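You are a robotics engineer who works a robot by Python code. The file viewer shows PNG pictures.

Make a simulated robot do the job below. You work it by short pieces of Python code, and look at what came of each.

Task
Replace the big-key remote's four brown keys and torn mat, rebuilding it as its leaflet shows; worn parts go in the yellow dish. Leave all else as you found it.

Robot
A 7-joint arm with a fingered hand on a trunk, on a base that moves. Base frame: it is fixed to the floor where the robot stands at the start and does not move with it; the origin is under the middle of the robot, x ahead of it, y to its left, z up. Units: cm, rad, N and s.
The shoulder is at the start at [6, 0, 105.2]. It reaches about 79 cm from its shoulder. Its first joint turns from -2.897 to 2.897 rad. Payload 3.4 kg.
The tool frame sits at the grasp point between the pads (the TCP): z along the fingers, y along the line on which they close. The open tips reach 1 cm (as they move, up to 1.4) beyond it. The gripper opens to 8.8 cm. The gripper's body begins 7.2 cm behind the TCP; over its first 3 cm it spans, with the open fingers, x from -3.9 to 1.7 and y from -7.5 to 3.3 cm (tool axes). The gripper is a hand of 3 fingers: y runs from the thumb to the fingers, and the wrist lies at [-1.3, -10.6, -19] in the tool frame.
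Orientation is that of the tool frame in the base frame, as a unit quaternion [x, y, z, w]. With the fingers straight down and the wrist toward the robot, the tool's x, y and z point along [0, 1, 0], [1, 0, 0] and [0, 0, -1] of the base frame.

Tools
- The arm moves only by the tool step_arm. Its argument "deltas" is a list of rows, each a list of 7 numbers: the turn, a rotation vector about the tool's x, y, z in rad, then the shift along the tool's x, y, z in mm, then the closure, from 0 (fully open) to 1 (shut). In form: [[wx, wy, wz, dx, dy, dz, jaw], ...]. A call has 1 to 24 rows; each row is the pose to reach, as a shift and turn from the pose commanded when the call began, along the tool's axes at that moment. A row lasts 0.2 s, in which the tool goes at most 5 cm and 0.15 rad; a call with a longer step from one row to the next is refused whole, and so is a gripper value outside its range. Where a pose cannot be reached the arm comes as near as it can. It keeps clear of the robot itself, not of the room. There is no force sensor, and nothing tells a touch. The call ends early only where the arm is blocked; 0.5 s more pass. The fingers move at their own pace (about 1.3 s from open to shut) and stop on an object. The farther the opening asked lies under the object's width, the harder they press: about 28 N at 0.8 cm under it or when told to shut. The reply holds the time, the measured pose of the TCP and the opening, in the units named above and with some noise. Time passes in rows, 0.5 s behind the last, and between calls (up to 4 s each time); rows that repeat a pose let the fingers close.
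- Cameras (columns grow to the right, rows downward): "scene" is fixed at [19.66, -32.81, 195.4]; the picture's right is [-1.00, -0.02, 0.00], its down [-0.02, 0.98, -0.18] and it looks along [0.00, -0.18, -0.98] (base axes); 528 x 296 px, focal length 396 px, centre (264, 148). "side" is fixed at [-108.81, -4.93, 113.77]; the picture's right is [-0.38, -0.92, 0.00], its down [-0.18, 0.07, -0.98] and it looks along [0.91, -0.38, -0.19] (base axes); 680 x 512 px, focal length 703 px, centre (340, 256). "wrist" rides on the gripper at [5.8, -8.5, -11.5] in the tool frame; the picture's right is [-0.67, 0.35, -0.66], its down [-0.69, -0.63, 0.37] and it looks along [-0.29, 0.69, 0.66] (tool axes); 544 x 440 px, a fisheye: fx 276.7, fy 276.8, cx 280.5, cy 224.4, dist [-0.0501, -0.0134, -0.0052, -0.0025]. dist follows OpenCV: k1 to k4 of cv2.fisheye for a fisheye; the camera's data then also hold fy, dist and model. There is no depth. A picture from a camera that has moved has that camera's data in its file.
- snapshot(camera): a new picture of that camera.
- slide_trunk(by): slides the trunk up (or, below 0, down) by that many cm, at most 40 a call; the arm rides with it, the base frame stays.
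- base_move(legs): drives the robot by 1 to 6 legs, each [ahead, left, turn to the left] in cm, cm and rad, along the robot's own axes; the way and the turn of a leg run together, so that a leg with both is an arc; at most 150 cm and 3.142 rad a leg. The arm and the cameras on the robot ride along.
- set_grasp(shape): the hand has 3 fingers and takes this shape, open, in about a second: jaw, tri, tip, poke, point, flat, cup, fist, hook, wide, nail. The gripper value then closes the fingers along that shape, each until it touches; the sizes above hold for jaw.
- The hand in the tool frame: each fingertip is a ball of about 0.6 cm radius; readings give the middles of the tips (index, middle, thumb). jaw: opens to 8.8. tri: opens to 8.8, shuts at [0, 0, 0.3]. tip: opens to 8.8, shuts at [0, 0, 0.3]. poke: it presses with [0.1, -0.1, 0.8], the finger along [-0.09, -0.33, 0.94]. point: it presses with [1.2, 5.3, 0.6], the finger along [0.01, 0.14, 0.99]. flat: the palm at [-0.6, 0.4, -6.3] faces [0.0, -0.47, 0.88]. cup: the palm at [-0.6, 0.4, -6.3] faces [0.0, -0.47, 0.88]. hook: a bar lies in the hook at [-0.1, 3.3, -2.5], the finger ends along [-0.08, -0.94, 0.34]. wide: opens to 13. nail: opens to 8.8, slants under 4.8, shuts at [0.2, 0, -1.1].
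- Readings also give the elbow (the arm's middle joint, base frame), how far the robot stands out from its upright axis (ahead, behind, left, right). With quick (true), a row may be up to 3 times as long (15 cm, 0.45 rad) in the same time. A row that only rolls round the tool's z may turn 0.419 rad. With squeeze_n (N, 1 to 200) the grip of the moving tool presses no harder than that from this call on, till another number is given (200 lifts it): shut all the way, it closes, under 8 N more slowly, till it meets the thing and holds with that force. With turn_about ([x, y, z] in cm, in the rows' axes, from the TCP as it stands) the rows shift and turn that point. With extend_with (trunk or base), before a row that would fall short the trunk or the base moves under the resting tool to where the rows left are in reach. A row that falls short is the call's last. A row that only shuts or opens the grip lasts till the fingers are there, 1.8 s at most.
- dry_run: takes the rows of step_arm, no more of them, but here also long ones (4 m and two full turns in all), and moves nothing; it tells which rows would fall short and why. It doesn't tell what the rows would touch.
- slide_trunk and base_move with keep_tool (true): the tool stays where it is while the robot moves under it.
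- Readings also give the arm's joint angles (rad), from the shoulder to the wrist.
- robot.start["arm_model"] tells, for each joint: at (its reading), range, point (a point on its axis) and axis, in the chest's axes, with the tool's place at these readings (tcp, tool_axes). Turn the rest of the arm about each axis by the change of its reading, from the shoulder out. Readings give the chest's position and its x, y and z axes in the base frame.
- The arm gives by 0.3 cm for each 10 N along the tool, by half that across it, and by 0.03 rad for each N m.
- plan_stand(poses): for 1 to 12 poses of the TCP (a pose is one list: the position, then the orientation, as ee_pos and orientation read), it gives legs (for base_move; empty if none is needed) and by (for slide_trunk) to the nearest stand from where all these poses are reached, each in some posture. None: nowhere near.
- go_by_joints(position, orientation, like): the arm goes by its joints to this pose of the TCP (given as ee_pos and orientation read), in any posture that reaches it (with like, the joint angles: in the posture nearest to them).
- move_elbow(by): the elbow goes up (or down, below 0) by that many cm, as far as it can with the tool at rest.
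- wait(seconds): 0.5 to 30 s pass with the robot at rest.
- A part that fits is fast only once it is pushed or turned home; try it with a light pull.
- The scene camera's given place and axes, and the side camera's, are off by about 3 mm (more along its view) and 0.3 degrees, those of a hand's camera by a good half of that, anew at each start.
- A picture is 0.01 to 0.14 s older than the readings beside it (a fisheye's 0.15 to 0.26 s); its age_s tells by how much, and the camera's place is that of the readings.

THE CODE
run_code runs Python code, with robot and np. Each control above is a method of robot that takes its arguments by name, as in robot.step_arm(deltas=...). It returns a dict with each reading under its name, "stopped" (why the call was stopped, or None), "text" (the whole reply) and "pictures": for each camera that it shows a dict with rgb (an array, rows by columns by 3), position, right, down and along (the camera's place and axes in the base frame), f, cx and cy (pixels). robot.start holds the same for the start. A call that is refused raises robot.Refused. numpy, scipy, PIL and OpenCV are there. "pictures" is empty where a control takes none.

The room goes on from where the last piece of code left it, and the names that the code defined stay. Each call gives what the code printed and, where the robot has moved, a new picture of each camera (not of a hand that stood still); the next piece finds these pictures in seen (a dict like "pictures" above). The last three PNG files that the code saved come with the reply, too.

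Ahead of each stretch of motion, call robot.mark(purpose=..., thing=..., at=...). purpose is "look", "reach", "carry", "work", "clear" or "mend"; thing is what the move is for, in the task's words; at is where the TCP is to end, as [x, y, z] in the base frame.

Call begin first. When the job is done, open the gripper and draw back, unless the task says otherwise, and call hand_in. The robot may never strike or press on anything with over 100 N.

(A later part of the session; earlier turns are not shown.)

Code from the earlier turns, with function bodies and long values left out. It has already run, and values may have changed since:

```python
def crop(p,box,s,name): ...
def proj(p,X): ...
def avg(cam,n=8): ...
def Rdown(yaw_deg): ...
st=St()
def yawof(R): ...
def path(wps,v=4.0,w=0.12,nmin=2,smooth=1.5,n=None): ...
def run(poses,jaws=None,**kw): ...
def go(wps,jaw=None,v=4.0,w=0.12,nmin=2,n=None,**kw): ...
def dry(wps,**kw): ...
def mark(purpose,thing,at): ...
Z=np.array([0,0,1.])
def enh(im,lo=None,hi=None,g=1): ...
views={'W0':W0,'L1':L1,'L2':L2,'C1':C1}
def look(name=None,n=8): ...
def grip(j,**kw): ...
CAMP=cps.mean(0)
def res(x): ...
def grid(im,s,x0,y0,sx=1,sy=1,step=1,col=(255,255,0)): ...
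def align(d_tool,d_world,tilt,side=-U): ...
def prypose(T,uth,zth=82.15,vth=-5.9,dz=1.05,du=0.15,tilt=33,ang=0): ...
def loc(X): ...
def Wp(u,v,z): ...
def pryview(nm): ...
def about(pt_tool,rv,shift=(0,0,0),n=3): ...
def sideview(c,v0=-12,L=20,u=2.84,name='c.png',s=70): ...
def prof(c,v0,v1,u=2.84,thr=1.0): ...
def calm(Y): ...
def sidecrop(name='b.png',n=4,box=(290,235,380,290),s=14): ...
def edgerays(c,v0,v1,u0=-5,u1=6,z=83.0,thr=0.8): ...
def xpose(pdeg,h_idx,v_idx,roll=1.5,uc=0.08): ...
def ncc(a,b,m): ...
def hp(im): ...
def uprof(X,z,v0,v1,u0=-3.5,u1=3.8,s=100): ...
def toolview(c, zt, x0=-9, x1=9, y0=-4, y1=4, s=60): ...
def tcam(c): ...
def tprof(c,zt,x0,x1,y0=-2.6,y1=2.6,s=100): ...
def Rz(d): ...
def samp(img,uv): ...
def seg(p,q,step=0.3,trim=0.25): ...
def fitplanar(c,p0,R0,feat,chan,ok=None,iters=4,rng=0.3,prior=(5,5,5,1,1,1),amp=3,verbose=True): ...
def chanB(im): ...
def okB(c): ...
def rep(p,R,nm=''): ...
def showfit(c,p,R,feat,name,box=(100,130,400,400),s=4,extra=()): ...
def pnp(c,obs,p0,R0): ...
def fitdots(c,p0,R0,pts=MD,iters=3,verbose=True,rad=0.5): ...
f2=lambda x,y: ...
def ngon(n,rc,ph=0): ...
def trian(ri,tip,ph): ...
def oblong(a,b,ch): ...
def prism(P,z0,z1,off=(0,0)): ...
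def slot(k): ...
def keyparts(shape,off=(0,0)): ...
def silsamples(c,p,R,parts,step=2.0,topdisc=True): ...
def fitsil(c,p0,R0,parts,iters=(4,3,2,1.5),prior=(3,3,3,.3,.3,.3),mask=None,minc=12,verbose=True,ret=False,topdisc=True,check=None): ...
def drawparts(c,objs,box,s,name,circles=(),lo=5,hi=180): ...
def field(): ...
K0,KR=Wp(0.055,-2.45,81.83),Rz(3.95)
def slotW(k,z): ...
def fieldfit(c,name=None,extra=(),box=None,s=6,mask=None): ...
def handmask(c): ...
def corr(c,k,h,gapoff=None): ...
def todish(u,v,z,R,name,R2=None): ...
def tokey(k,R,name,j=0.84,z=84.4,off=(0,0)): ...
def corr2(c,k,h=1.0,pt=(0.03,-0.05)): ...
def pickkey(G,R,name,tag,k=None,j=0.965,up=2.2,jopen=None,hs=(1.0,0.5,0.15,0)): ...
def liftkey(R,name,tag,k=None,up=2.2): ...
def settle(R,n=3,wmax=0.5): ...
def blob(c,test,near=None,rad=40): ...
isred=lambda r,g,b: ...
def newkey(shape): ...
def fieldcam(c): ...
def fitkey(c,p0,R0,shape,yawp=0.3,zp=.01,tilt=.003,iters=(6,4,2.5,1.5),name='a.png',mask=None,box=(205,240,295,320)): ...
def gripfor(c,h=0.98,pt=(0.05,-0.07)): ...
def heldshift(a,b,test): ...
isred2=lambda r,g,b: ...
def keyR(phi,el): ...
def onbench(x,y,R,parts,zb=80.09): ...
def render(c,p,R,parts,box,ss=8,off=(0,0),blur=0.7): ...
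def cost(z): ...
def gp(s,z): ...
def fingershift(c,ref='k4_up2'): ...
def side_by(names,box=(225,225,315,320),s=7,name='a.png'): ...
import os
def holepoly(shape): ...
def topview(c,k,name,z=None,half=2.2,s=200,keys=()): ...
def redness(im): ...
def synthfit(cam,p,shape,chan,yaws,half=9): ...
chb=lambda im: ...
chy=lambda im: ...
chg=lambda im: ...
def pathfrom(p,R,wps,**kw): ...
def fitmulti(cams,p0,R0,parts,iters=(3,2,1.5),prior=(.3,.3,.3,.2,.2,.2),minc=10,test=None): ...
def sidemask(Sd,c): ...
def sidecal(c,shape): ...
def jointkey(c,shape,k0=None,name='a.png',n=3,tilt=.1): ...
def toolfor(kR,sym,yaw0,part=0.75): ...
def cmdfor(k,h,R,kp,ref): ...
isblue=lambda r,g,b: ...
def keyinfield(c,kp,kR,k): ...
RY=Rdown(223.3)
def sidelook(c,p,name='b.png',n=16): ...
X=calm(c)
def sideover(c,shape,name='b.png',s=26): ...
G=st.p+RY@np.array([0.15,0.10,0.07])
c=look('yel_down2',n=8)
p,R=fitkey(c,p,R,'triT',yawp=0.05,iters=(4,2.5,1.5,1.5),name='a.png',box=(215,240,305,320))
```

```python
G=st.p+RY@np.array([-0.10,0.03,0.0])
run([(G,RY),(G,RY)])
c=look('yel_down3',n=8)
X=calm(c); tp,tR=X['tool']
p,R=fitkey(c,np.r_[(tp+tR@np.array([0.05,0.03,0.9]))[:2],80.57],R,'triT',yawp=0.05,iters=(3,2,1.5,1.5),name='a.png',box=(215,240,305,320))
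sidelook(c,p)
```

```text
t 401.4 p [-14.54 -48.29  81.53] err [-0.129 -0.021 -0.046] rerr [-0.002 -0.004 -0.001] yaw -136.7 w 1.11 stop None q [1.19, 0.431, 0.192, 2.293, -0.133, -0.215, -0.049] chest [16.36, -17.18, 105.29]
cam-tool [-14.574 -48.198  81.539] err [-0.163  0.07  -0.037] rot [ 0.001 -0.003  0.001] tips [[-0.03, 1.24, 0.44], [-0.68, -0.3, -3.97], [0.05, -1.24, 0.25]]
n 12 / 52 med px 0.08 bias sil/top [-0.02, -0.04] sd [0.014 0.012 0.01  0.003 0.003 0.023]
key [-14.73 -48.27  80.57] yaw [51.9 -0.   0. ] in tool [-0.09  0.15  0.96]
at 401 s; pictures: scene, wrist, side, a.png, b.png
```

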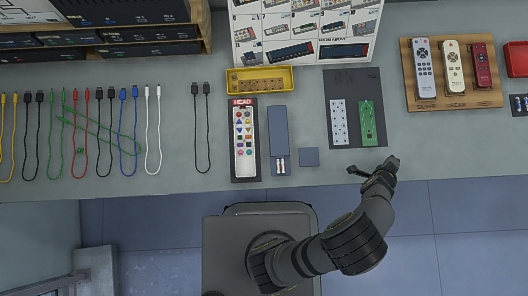

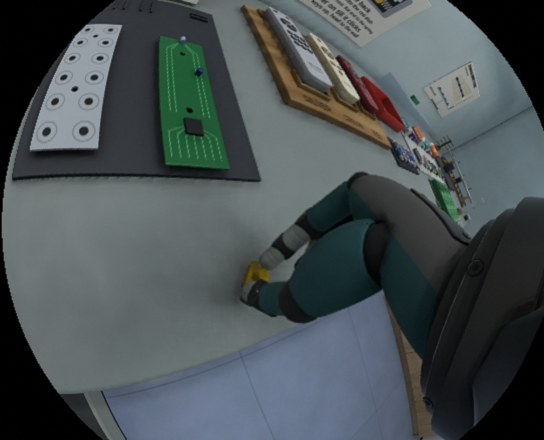

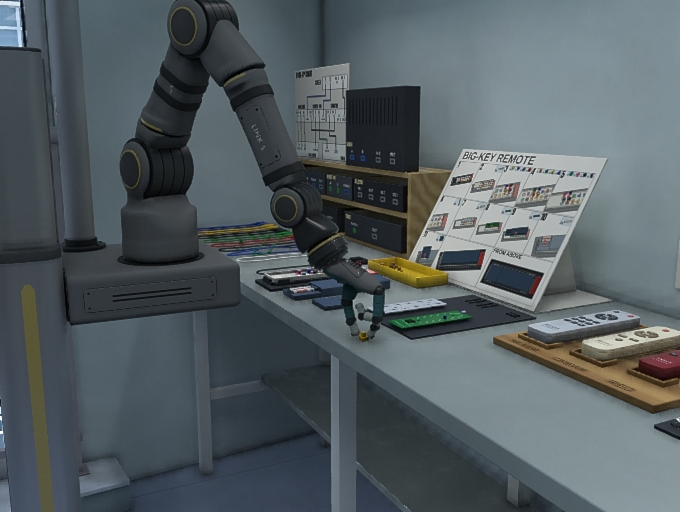

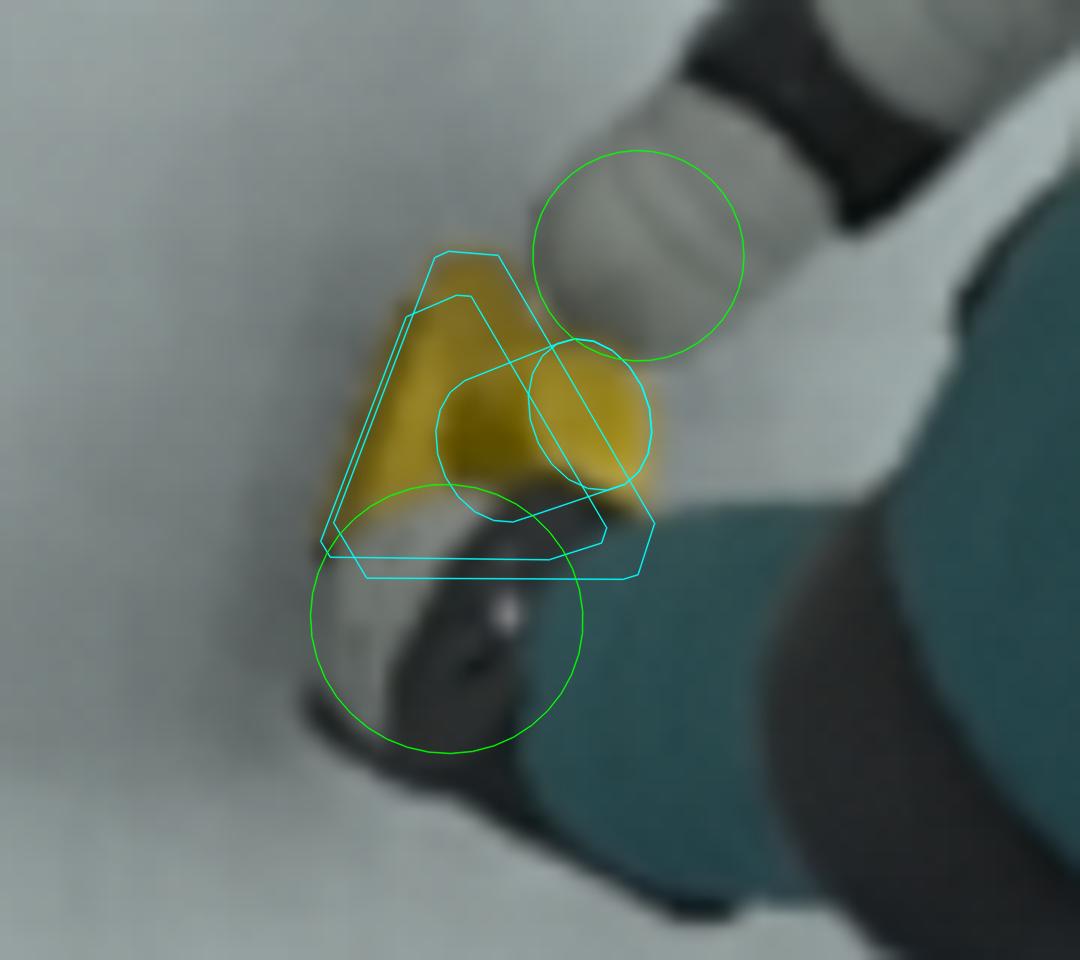

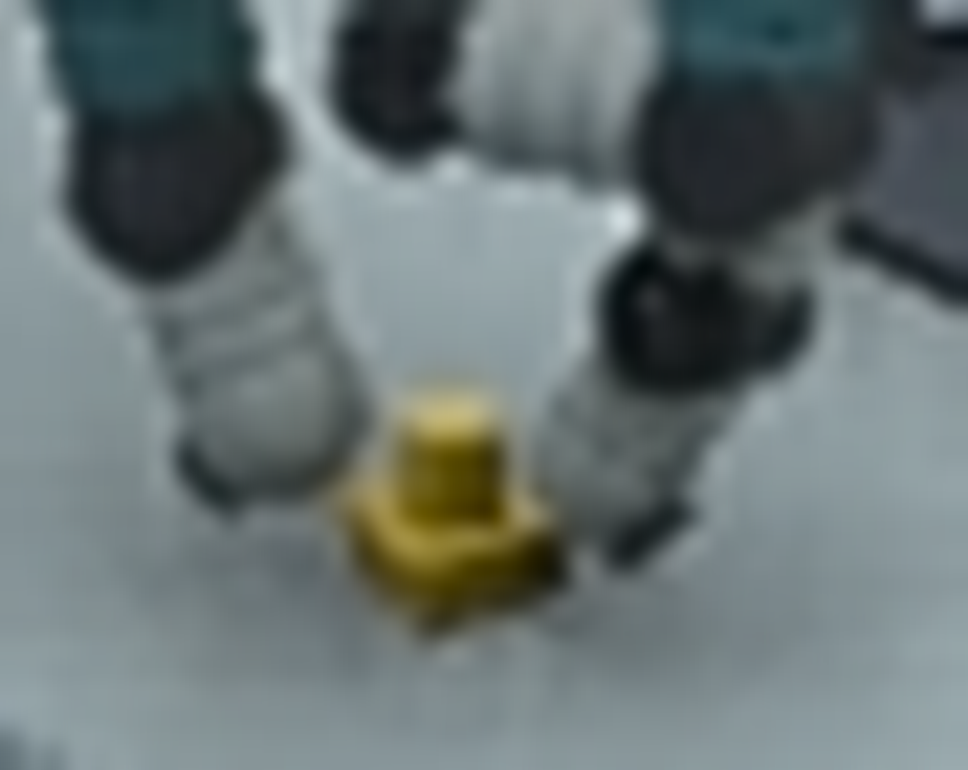

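```python
G=st.p+RY@np.array([-0.08,0.03,-0.04])
run([(G,RY),(G,RY)])
c=look('yel_down4',n=8)
X=calm(c); tp,tR=X['tool']
p,R=fitkey(c,np.r_[(tp+tR@np.array([0.05,0.03,0.9]))[:2],80.57],R,'triT',yawp=0.05,iters=(3,2,1.5,1.5),name='a.png',box=(215,240,305,320))
sidelook(c,p)
kq=c['key'][0]; print('at z=0.9:',(CAMP+(kq-CAMP)*(0.9-CAMP[2])/(kq[2]-CAMP[2])).round(2))
```

```text
t 401.8 p [-14.55 -48.3   81.55] err [-0.062 -0.069 -0.066] rerr [-0.002 -0.004 -0.001] yaw -136.7 w 1.11 stop None q [1.19, 0.431, 0.194, 2.293, -0.133, -0.215, -0.049] chest [16.36, -17.18, 105.29]
cam-tool [-14.578 -48.214  81.553] err [-0.09   0.017 -0.063] rot [ 0.001 -0.003  0.   ] tips [[-0.03, 1.24, 0.44], [-0.68, -0.3, -3.97], [0.05, -1.24, 0.25]]
n 16 / 53 med px 0.11 bias sil/top [0.02, 0.01] sd [0.013 0.01  0.01  0.003 0.003 0.02 ]
key [-14.55 -48.33  80.57] yaw [52.2 -0.   0. ] in tool [0.07 0.04 0.98]
at z=0.9: [ 0.11 -0.01  0.9 ]
at 402 s; pictures: scene, wrist, side, a.png, b.png
```

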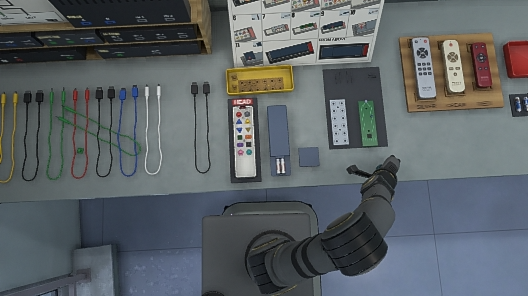

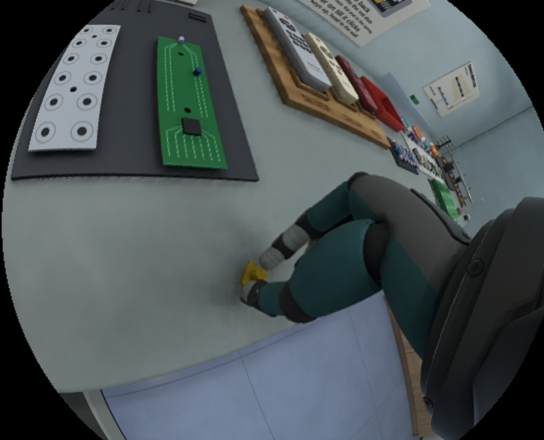

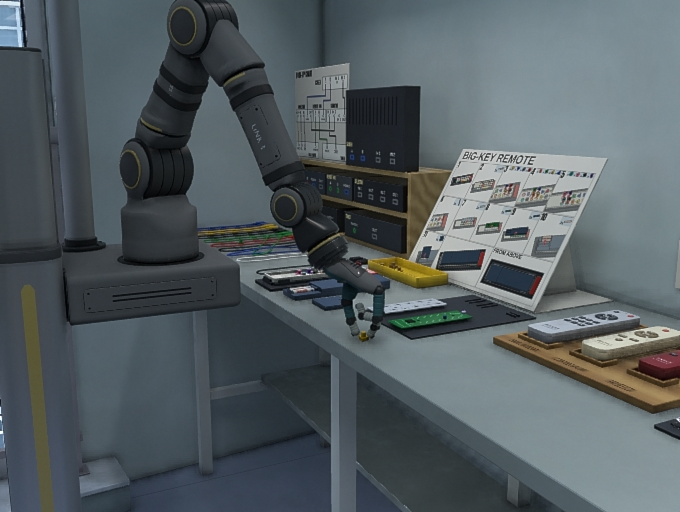

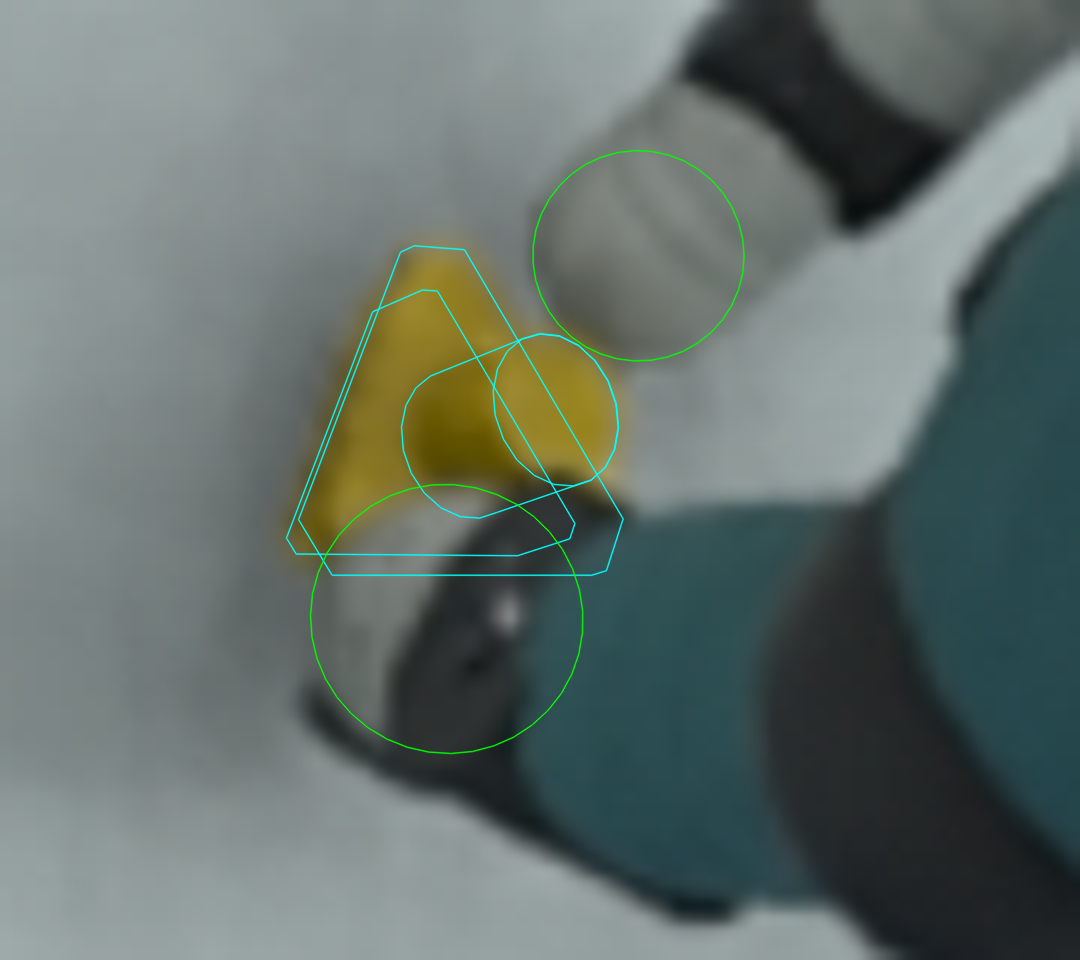

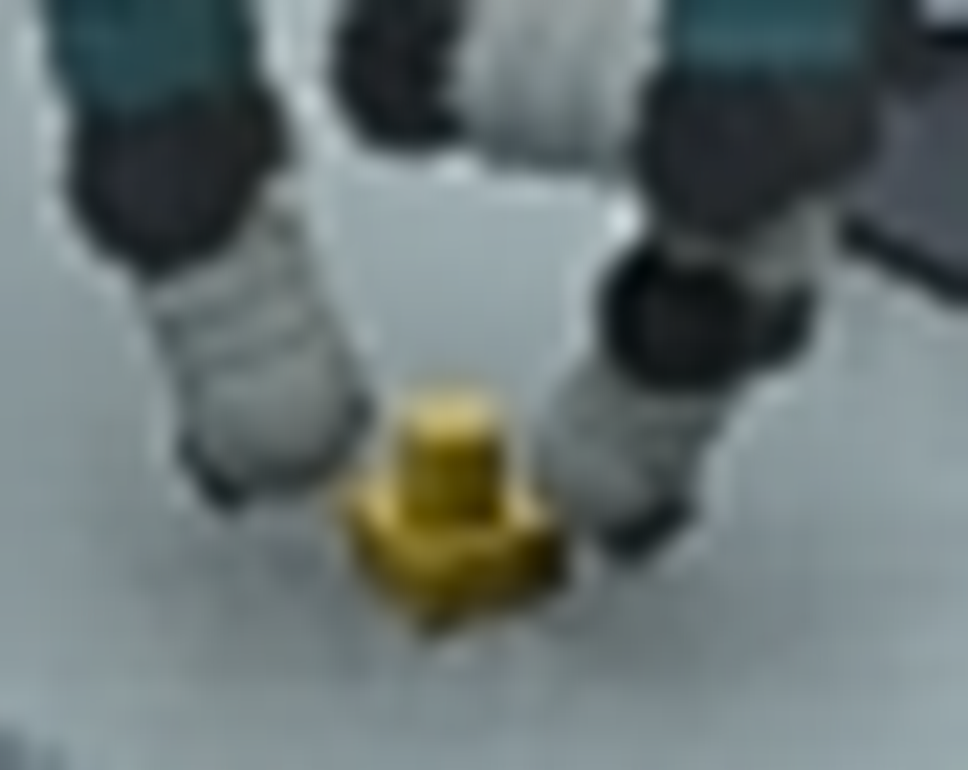

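```python
grip(0.98,squeeze_n=2.5)
c=look('yel_grip',n=6)
p,R=fitkey(c,p,R,'triT',yawp=0.1,iters=(3,2,1.5),name='c.png',box=(215,240,305,320))
G=st.p.copy(); mark('carry','new yellow key',G+0.7*Z)
run([(G+h*Z,RY) for h in(0.15,0.35,0.55,0.7)])
c=look('yel_up',n=8); X=calm(c); tp,tR=X['tool']
kp0,kR0=views['yel_grip']['key']
p,R=fitkey(c,tp+tR@kp0,tR@kR0,'triT',name='a.png',box=(215,240,305,320),zp=0.02,tilt=0.05,yawp=0.1,iters=(3,2,1.5))
sidelook(c,p)
```

```text
t 402.7 p [-14.55 -48.31  81.55] err [-0.062 -0.079 -0.066] rerr [-0.002 -0.004 -0.001] yaw -136.7 w 0.59 stop None q [1.19, 0.431, 0.194, 2.293, -0.133, -0.215, -0.049] chest [16.36, -17.18, 105.29]
cam-tool [-14.577 -48.215  81.552] err [-0.089  0.016 -0.064] rot [ 0.001 -0.003  0.   ] tips [[0.05, 0.83, 0.24], [-0.74, -0.24, -4.24], [0.01, -0.96, 0.22]]
n 6 / 53 med px 0.07 bias sil/top [0.05, -0.06] sd [0.025 0.013 0.01  0.003 0.003 0.036]
key [-14.49 -48.33  80.57] yaw [49.8 -0.   0. ] in tool [ 0.1  -0.    0.98]
t 403.9 p [-14.59 -48.24  82.23] err [-0.102 -0.009 -0.086] rerr [-0.002 -0.004 -0.001] yaw -136.7 w 0.63 stop None q [1.206, 0.408, 0.208, 2.297, -0.143, -0.194, -0.038] chest [16.36, -17.18, 105.29]
cam-tool [-14.573 -48.204  82.194] err [-0.085  0.028 -0.123] rot [-0.001 -0.002 -0.001] tips [[0.05, 0.83, 0.24], [-0.61, -0.28, -4.31], [0.0, -1.0, 0.17]]
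n 8 / 53 med px 0.09 bias sil/top [-0.08, 0.11] sd [0.027 0.016 0.02  0.028 0.043 0.043]
key [-14.49 -48.28  81.23] yaw [52.5 -1.7  0.8] in tool [ 0.1  -0.03  0.98]
at 404 s; pictures: scene, wrist, side, c.png, a.png, b.png
```

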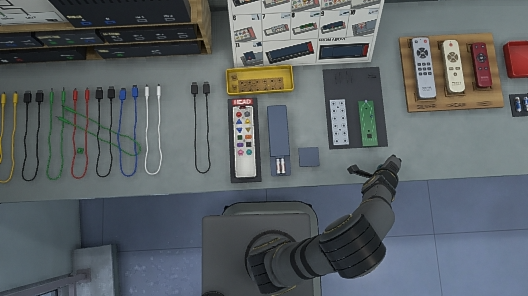

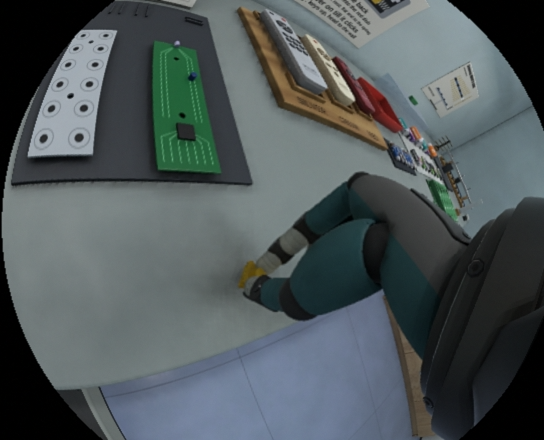

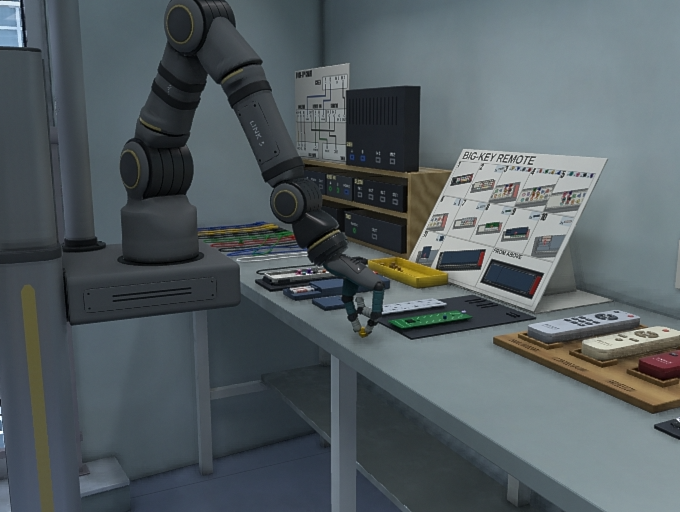

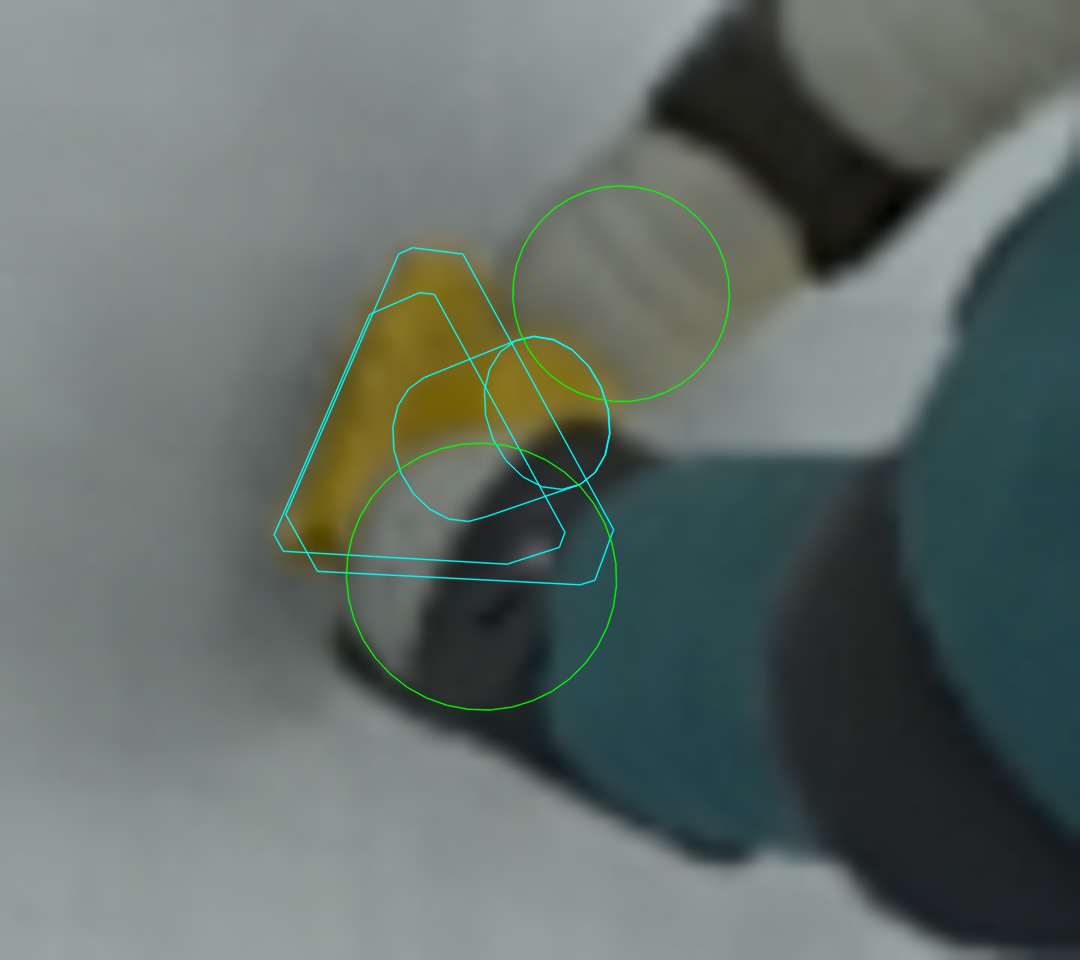

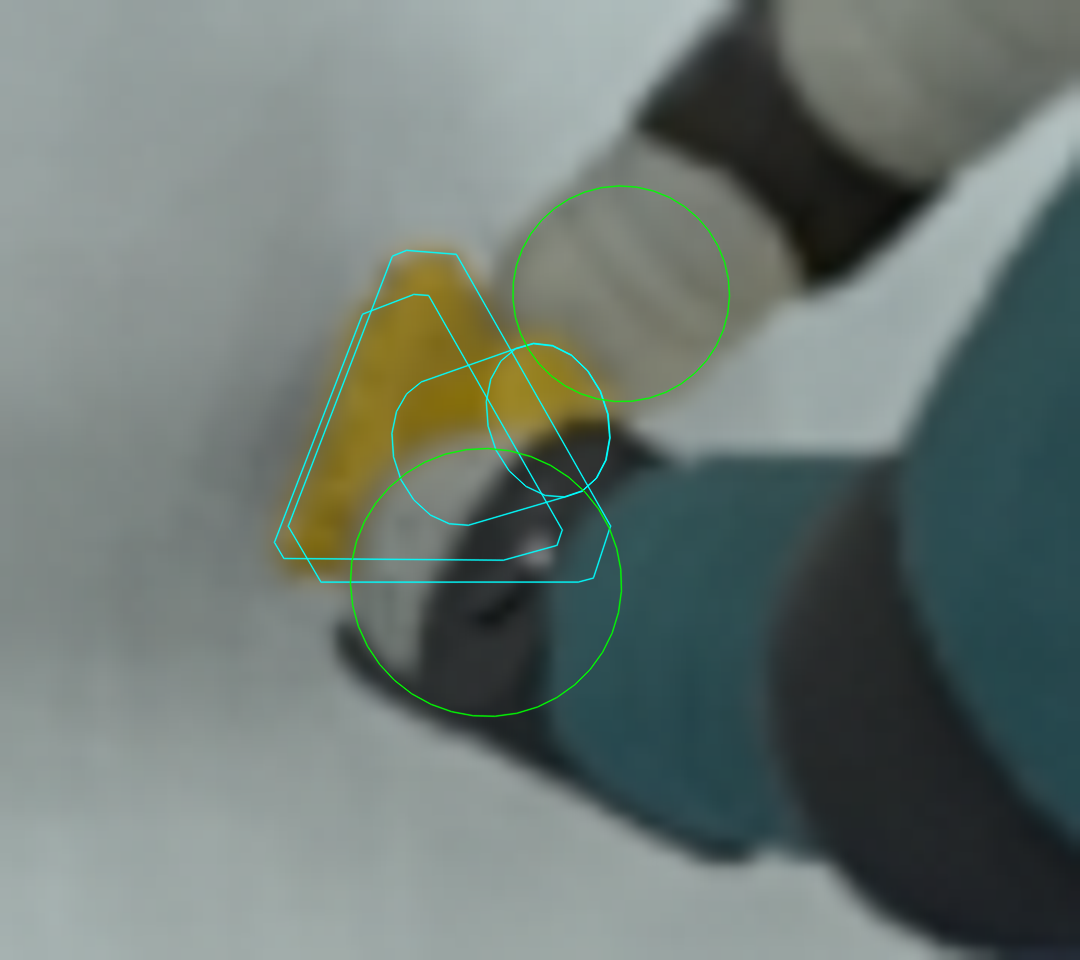

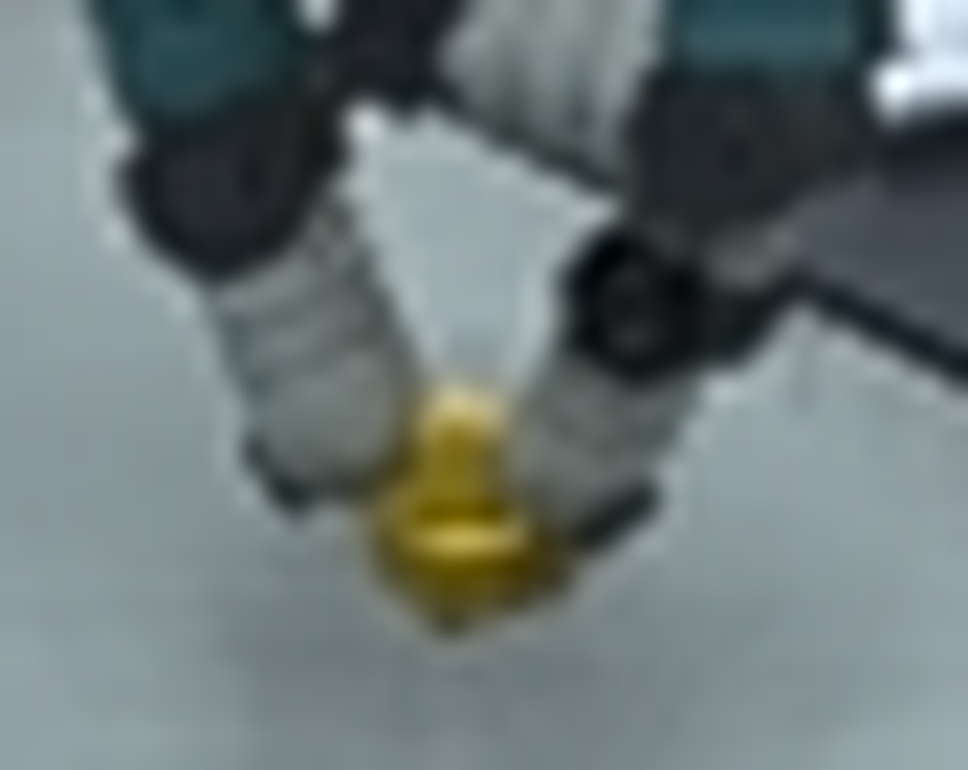

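```python
def atz(kq,z): return CAMP+(kq-CAMP)*(z-CAMP[2])/(kq[2]-CAMP[2])
kp,kR=views['yel_up']['key']; kp=atz(kp,0.9); print(kp, kR[:,2])
RI=toolfor(kR,120,293,part=0.5); print(yawof(RI),RI[:,2])
T=cmdfor((-1,2),1.25,RI,kp,'blue_in'); print(T)
P=st.p.copy()
wps=[(P+np.array([0.5,-0.6,1.6]),RY),(P+np.array([4.5,-4.3,3.2]),Rdown(230)),(np.array([5,-59.2,86.0]),Rdown(260)),(T+np.array([-5,-0.7,2.2]),Rdown(288)),(T+np.array([-0.7,0,1.5]),RI),(T,RI)]
r=dry(wps,v=3.2); ps=path(wps,v=3.2); print(len(ps)); print(np.round([p for p,_ in ps],1)[[0,1,2,3,-5,-4,-3,-2,-1]])
```

```text
[ 0.138 -0.081  0.9  ] [-0.033 -0.008 -0.999]
-65.15809560845076 [-0.017 -0.003 -1.   ]
[ 24.383 -59.514  84.074]
16 every row is in reach
fingertips at the last pose, as now bent (base frame): [[24.7, -60.2, 83.7], [23.6, -59.6, 88.3], [23.9, -58.6, 83.8]]
16
[[-14.2 -48.6  83.4]
 [-13.1 -49.8  84.6]
 [-10.7 -52.   85.4]
 [ -8.1 -53.7  85.6]
 [ 15.7 -60.1  86.2]
 [ 18.8 -60.2  86.3]
 [ 22.1 -59.8  86. ]
 [ 24.  -59.5  85.2]
 [ 24.4 -59.5  84.1]]
at 404 s; pictures: scene, wrist, side
```

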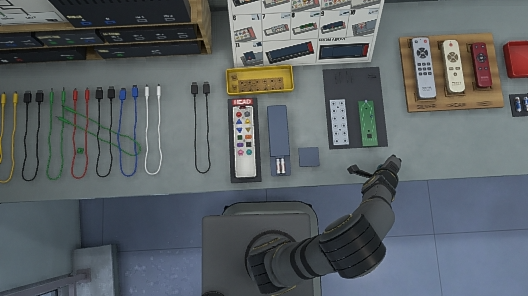

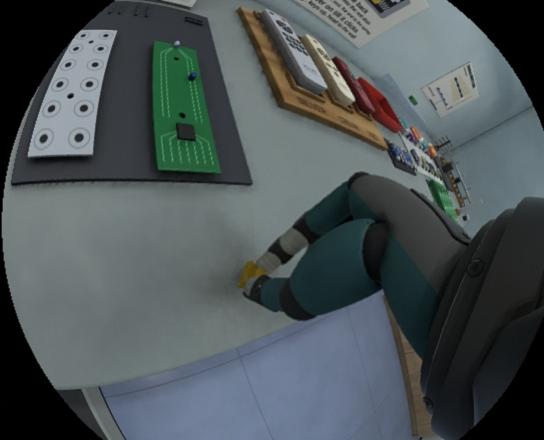

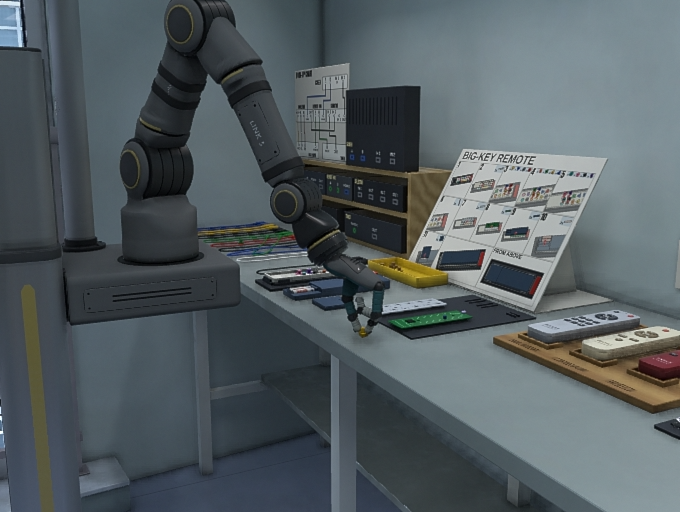

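```python
mark('carry','new yellow key',T-1.2*Z)
ps=ps[:-1]+[(T+np.array([-0.05,0,0.35]),RI),(T,RI)]
run(ps)
c=look('yel_over',n=8); X=calm(c); tp,tR=X['tool']
fieldfit(c,'a.png',extra=[(tp+tR@kp,tR@kR,newkey('triT'),(0,255,255))],box=(190,220,330,350),s=8)
keyinfield(c,kp,kR,(-1,2))
side_by(['yel_up','yel_over'],box=(225,245,285,305),s=11,name='b.png'); os.remove('tmp.png')
```

```text
t 407.8 p [ 24.45 -59.5   83.98] err [ 0.067  0.014 -0.094] rerr [ 0.002 -0.003  0.   ] yaw -65.2 w 0.61 stop None q [0.571, 0.335, 0.63, 2.402, -0.278, -0.14, -0.14] chest [16.62, -17.08, 105.09]
cam-tool [ 24.183 -59.567  84.014] err [-0.199 -0.053 -0.06 ] rot [ 0.    -0.001  0.003] tips [[0.1, 0.78, 0.25], [-0.61, -0.28, -4.31], [0.0, -1.0, 0.17]]
n 466 / 617 med px 0.3 bias sil/top [-0.01, 0.1] sd [0.002 0.004 0.008 0.001 0.002 0.   ]
field-K0 [-0.14 -0.   -0.06] | TCP in field [-1.32 -1.29  2.24] yaw 290.56 | tips [[-0.96, -1.99, 1.98], [-1.67, -0.36, 2.08]]
flange top [ 0.01 -0.01  1.34] cap bottom [ 0.02 -0.01  0.9 ] ZXY [119.7  -0.5   0.2]
at 408 s; pictures: scene, wrist, side, a.png, b.png
```

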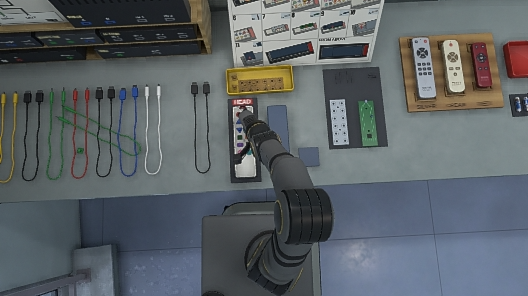

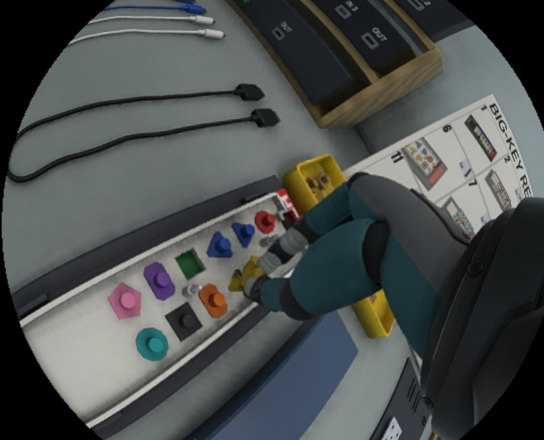

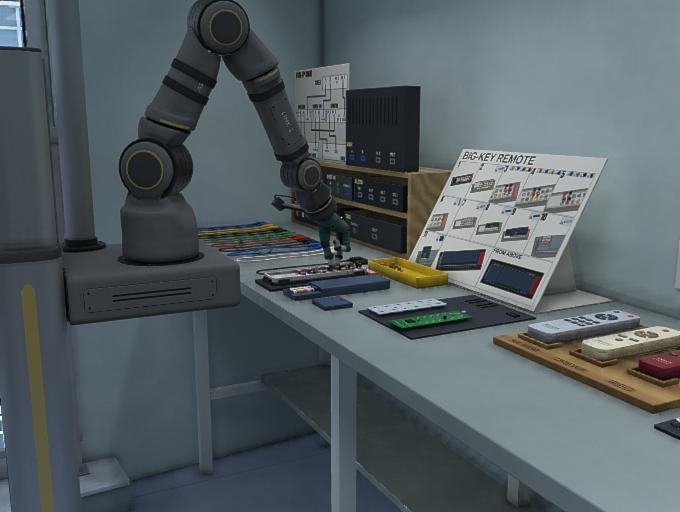

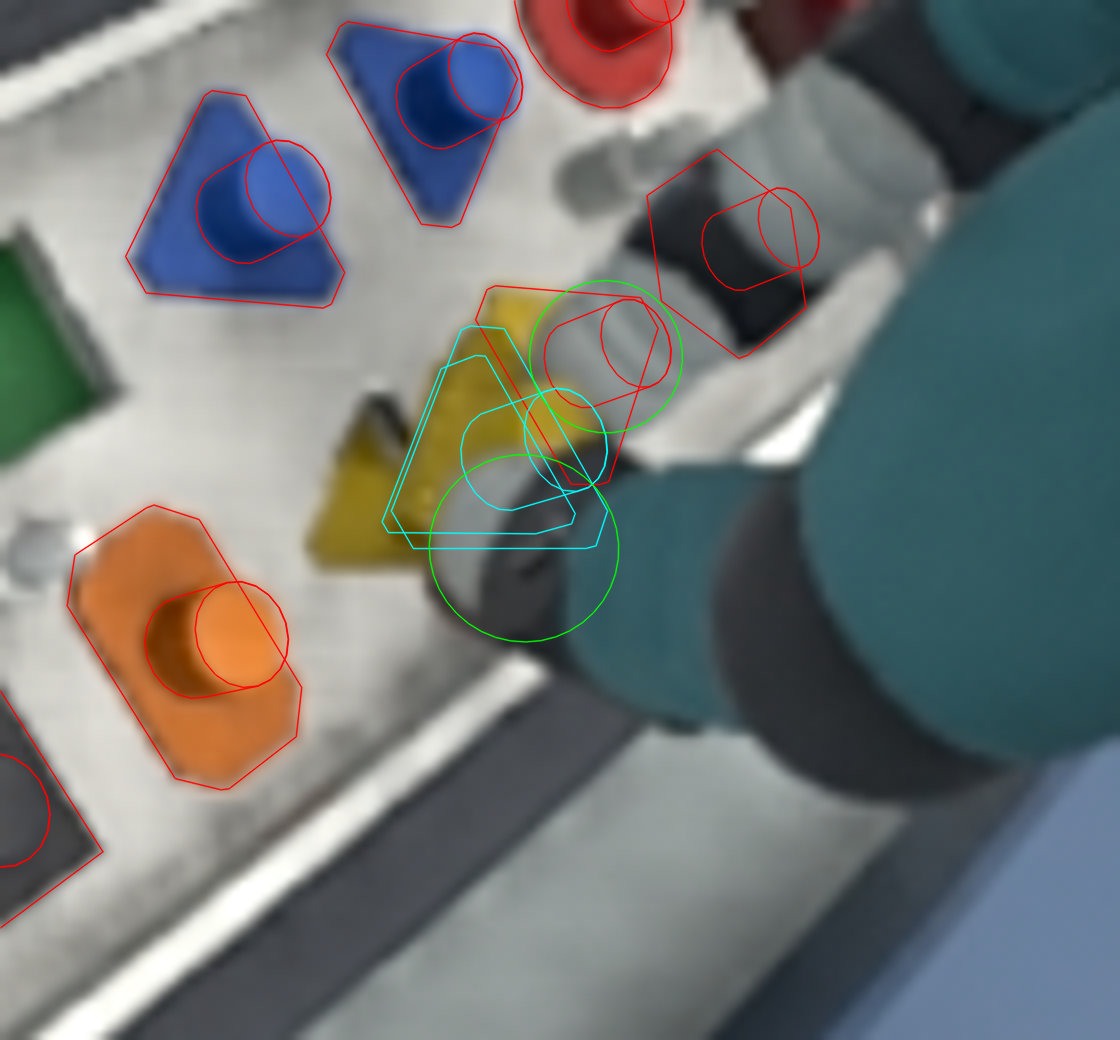

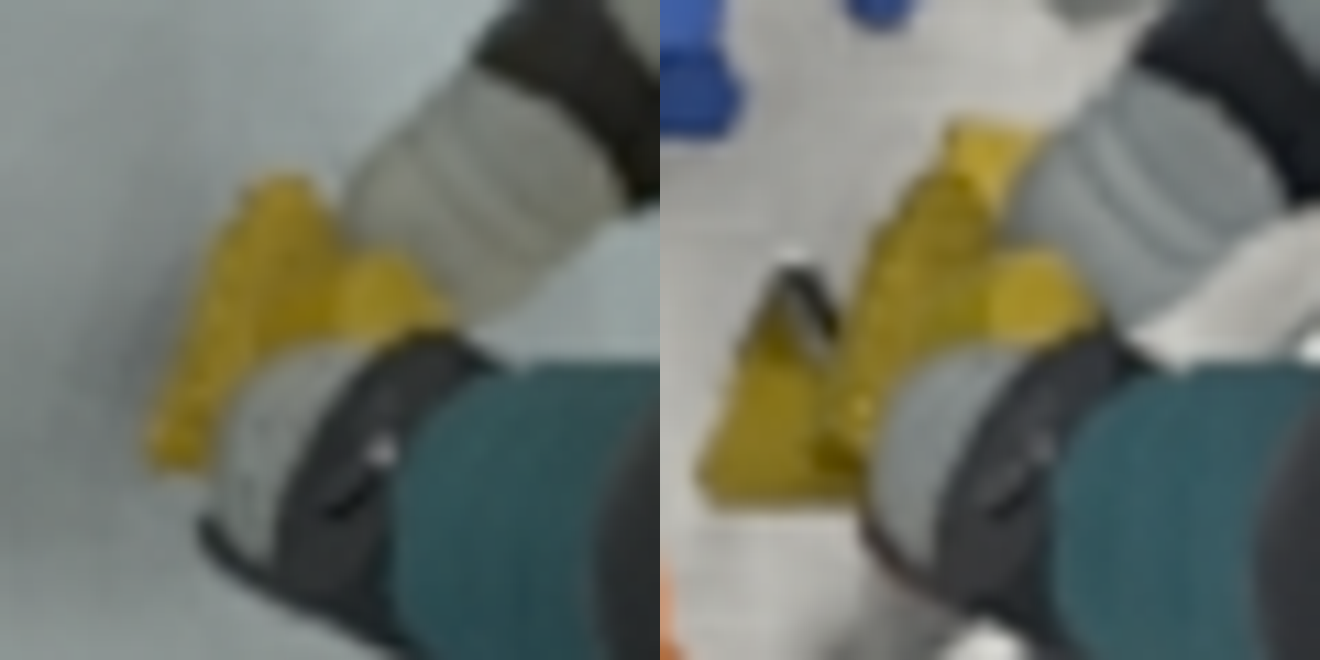

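```python
P0=st.p.copy(); d=np.array([-0.01,0.02,0])
run([(P0+KR@(d*a+np.array([0,0,-h])),RI) for a,h in((0.7,0.15),(1,0.4),(1,0.6),(1,0.68))])
c=look('yel_over2',n=8); X=calm(c); tp,tR=X['tool']
fieldfit(c,'a.png',extra=[(tp+tR@kp,tR@kR,newkey('triT'),(0,255,255))],box=(205,240,305,340),s=10)
q,Rk=keyinfield(c,kp,kR,(-1,2))
topview(c,(-1,2),'b.png',half=2.2,s=170);
```

```text
t 409.1 p [ 24.23 -59.5   83.33] err [-0.141 -0.005 -0.064] rerr [ 0.002 -0.003  0.   ] yaw -65.2 w 0.64 stop None q [0.531, 0.361, 0.583, 2.398, -0.264, -0.166, -0.162] chest [16.62, -17.08, 105.09]
cam-tool [ 24.192 -59.582  83.292] err [-0.179 -0.088 -0.102] rot [ 0.001 -0.004  0.002] tips [[0.1, 0.78, 0.25], [-0.61, -0.28, -4.31], [0.14, -1.01, 0.13]]
n 483 / 646 med px 0.3 bias sil/top [-0.05, 0.0] sd [0.002 0.004 0.007 0.001 0.002 0.   ]
field-K0 [-0.2   0.02 -0.02] | TCP in field [-1.37 -1.31  1.51] yaw 290.53 | tips [[-1.01, -2.01, 1.25], [-1.6, -0.32, 1.38]]
flange top [-0.05 -0.04  0.6 ] cap bottom [-0.04 -0.04  0.16] ZXY [119.6  -0.4   0.3]
at 409 s; pictures: scene, wrist, side, a.png, b.png
```

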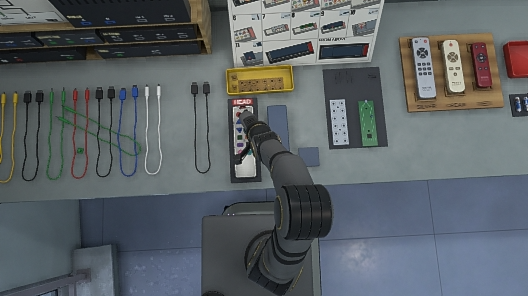

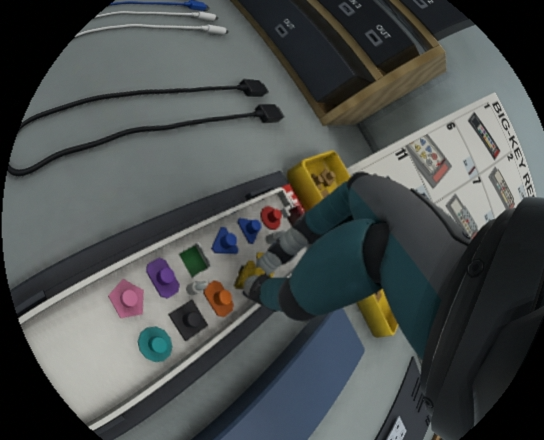

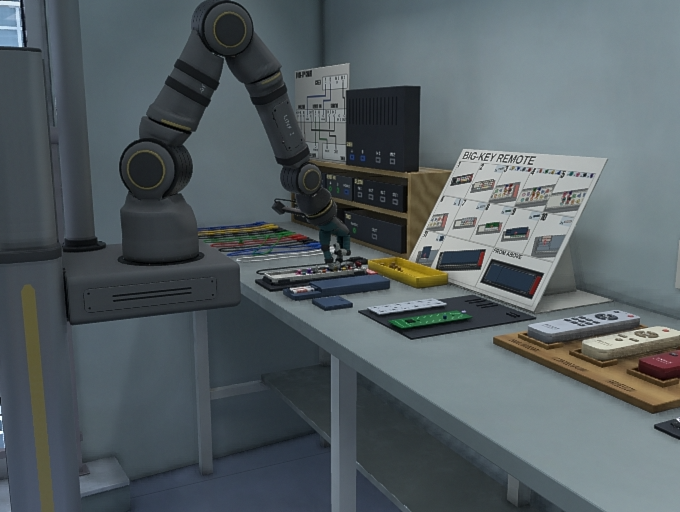

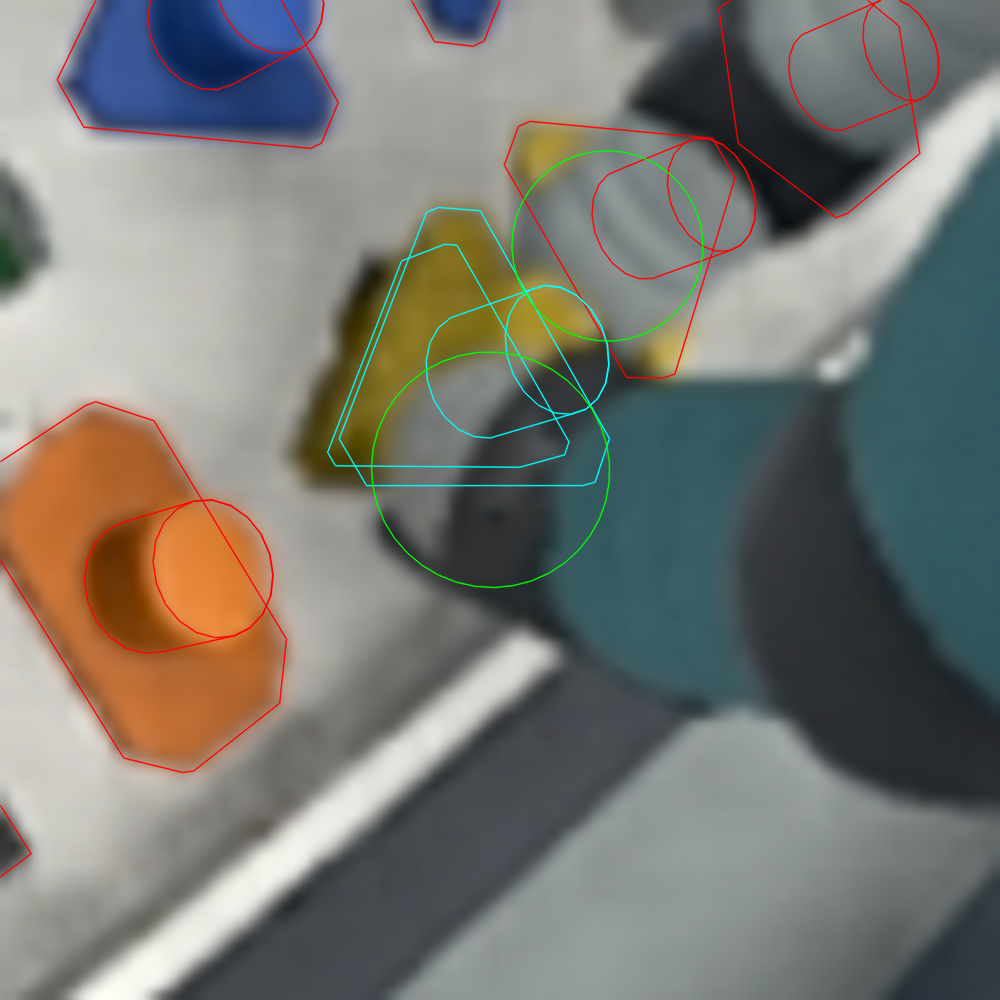

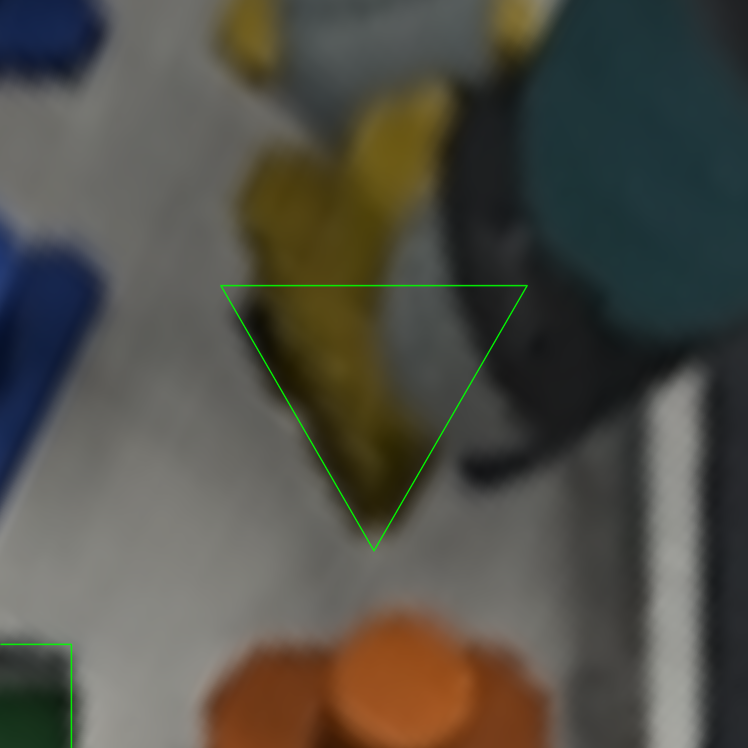

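```python
P0=st.p.copy(); d=np.array([0.05,0.05,0])
run([(P0+KR@(d*a+np.array([0,0,-h])),RI) for a,h in((1,0.08),(1,0.22),(1,0.37),(1,0.48),(1,0.53))])
c=look('yel_in',n=8); X=calm(c); tp,tR=X['tool']
fieldfit(c,None); p,R=c['fieldpose']
q,Rk=keyinfield(c,kp,kR,(-1,2))
drawparts(X,[(p,R,field(),(255,0,0)),(p+R@np.r_[slot((-1,2)),0],R,keyparts('triT'),(0,255,255))],(205,240,305,340),10,'a.png')
side_by(['yel_over2','yel_in'],box=(225,245,285,305),s=11,name='b.png'); os.remove('tmp.png')
```

```text
t 410.3 p [ 24.4  -59.51  82.75] err [-0.018 -0.069 -0.114] rerr [-0.    -0.001  0.   ] yaw -65.2 w 0.65 stop None q [0.496, 0.375, 0.552, 2.4, -0.248, -0.185, -0.178] chest [16.62, -17.09, 105.09]
cam-tool [ 24.269 -59.498  82.746] err [-0.149 -0.057 -0.119] rot [ 0.    -0.002  0.002] tips [[0.11, 0.86, 0.3], [-0.61, -0.28, -4.31], [0.13, -0.85, 0.24]]
n 498 / 652 med px 0.31 bias sil/top [-0.1, -0.01] sd [0.002 0.004 0.007 0.001 0.002 0.   ]
field-K0 [-0.12 -0.03 -0.12] | TCP in field [-1.33 -1.23  1.05] yaw 290.59 | tips [[-0.93, -2.0, 0.74], [-1.51, -0.39, 0.81]]
flange top [0.   0.04 0.15] cap bottom [ 0.01  0.05 -0.29] ZXY [119.7  -0.5   0.2]
at 410 s; pictures: scene, wrist, side, a.png, b.png
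```

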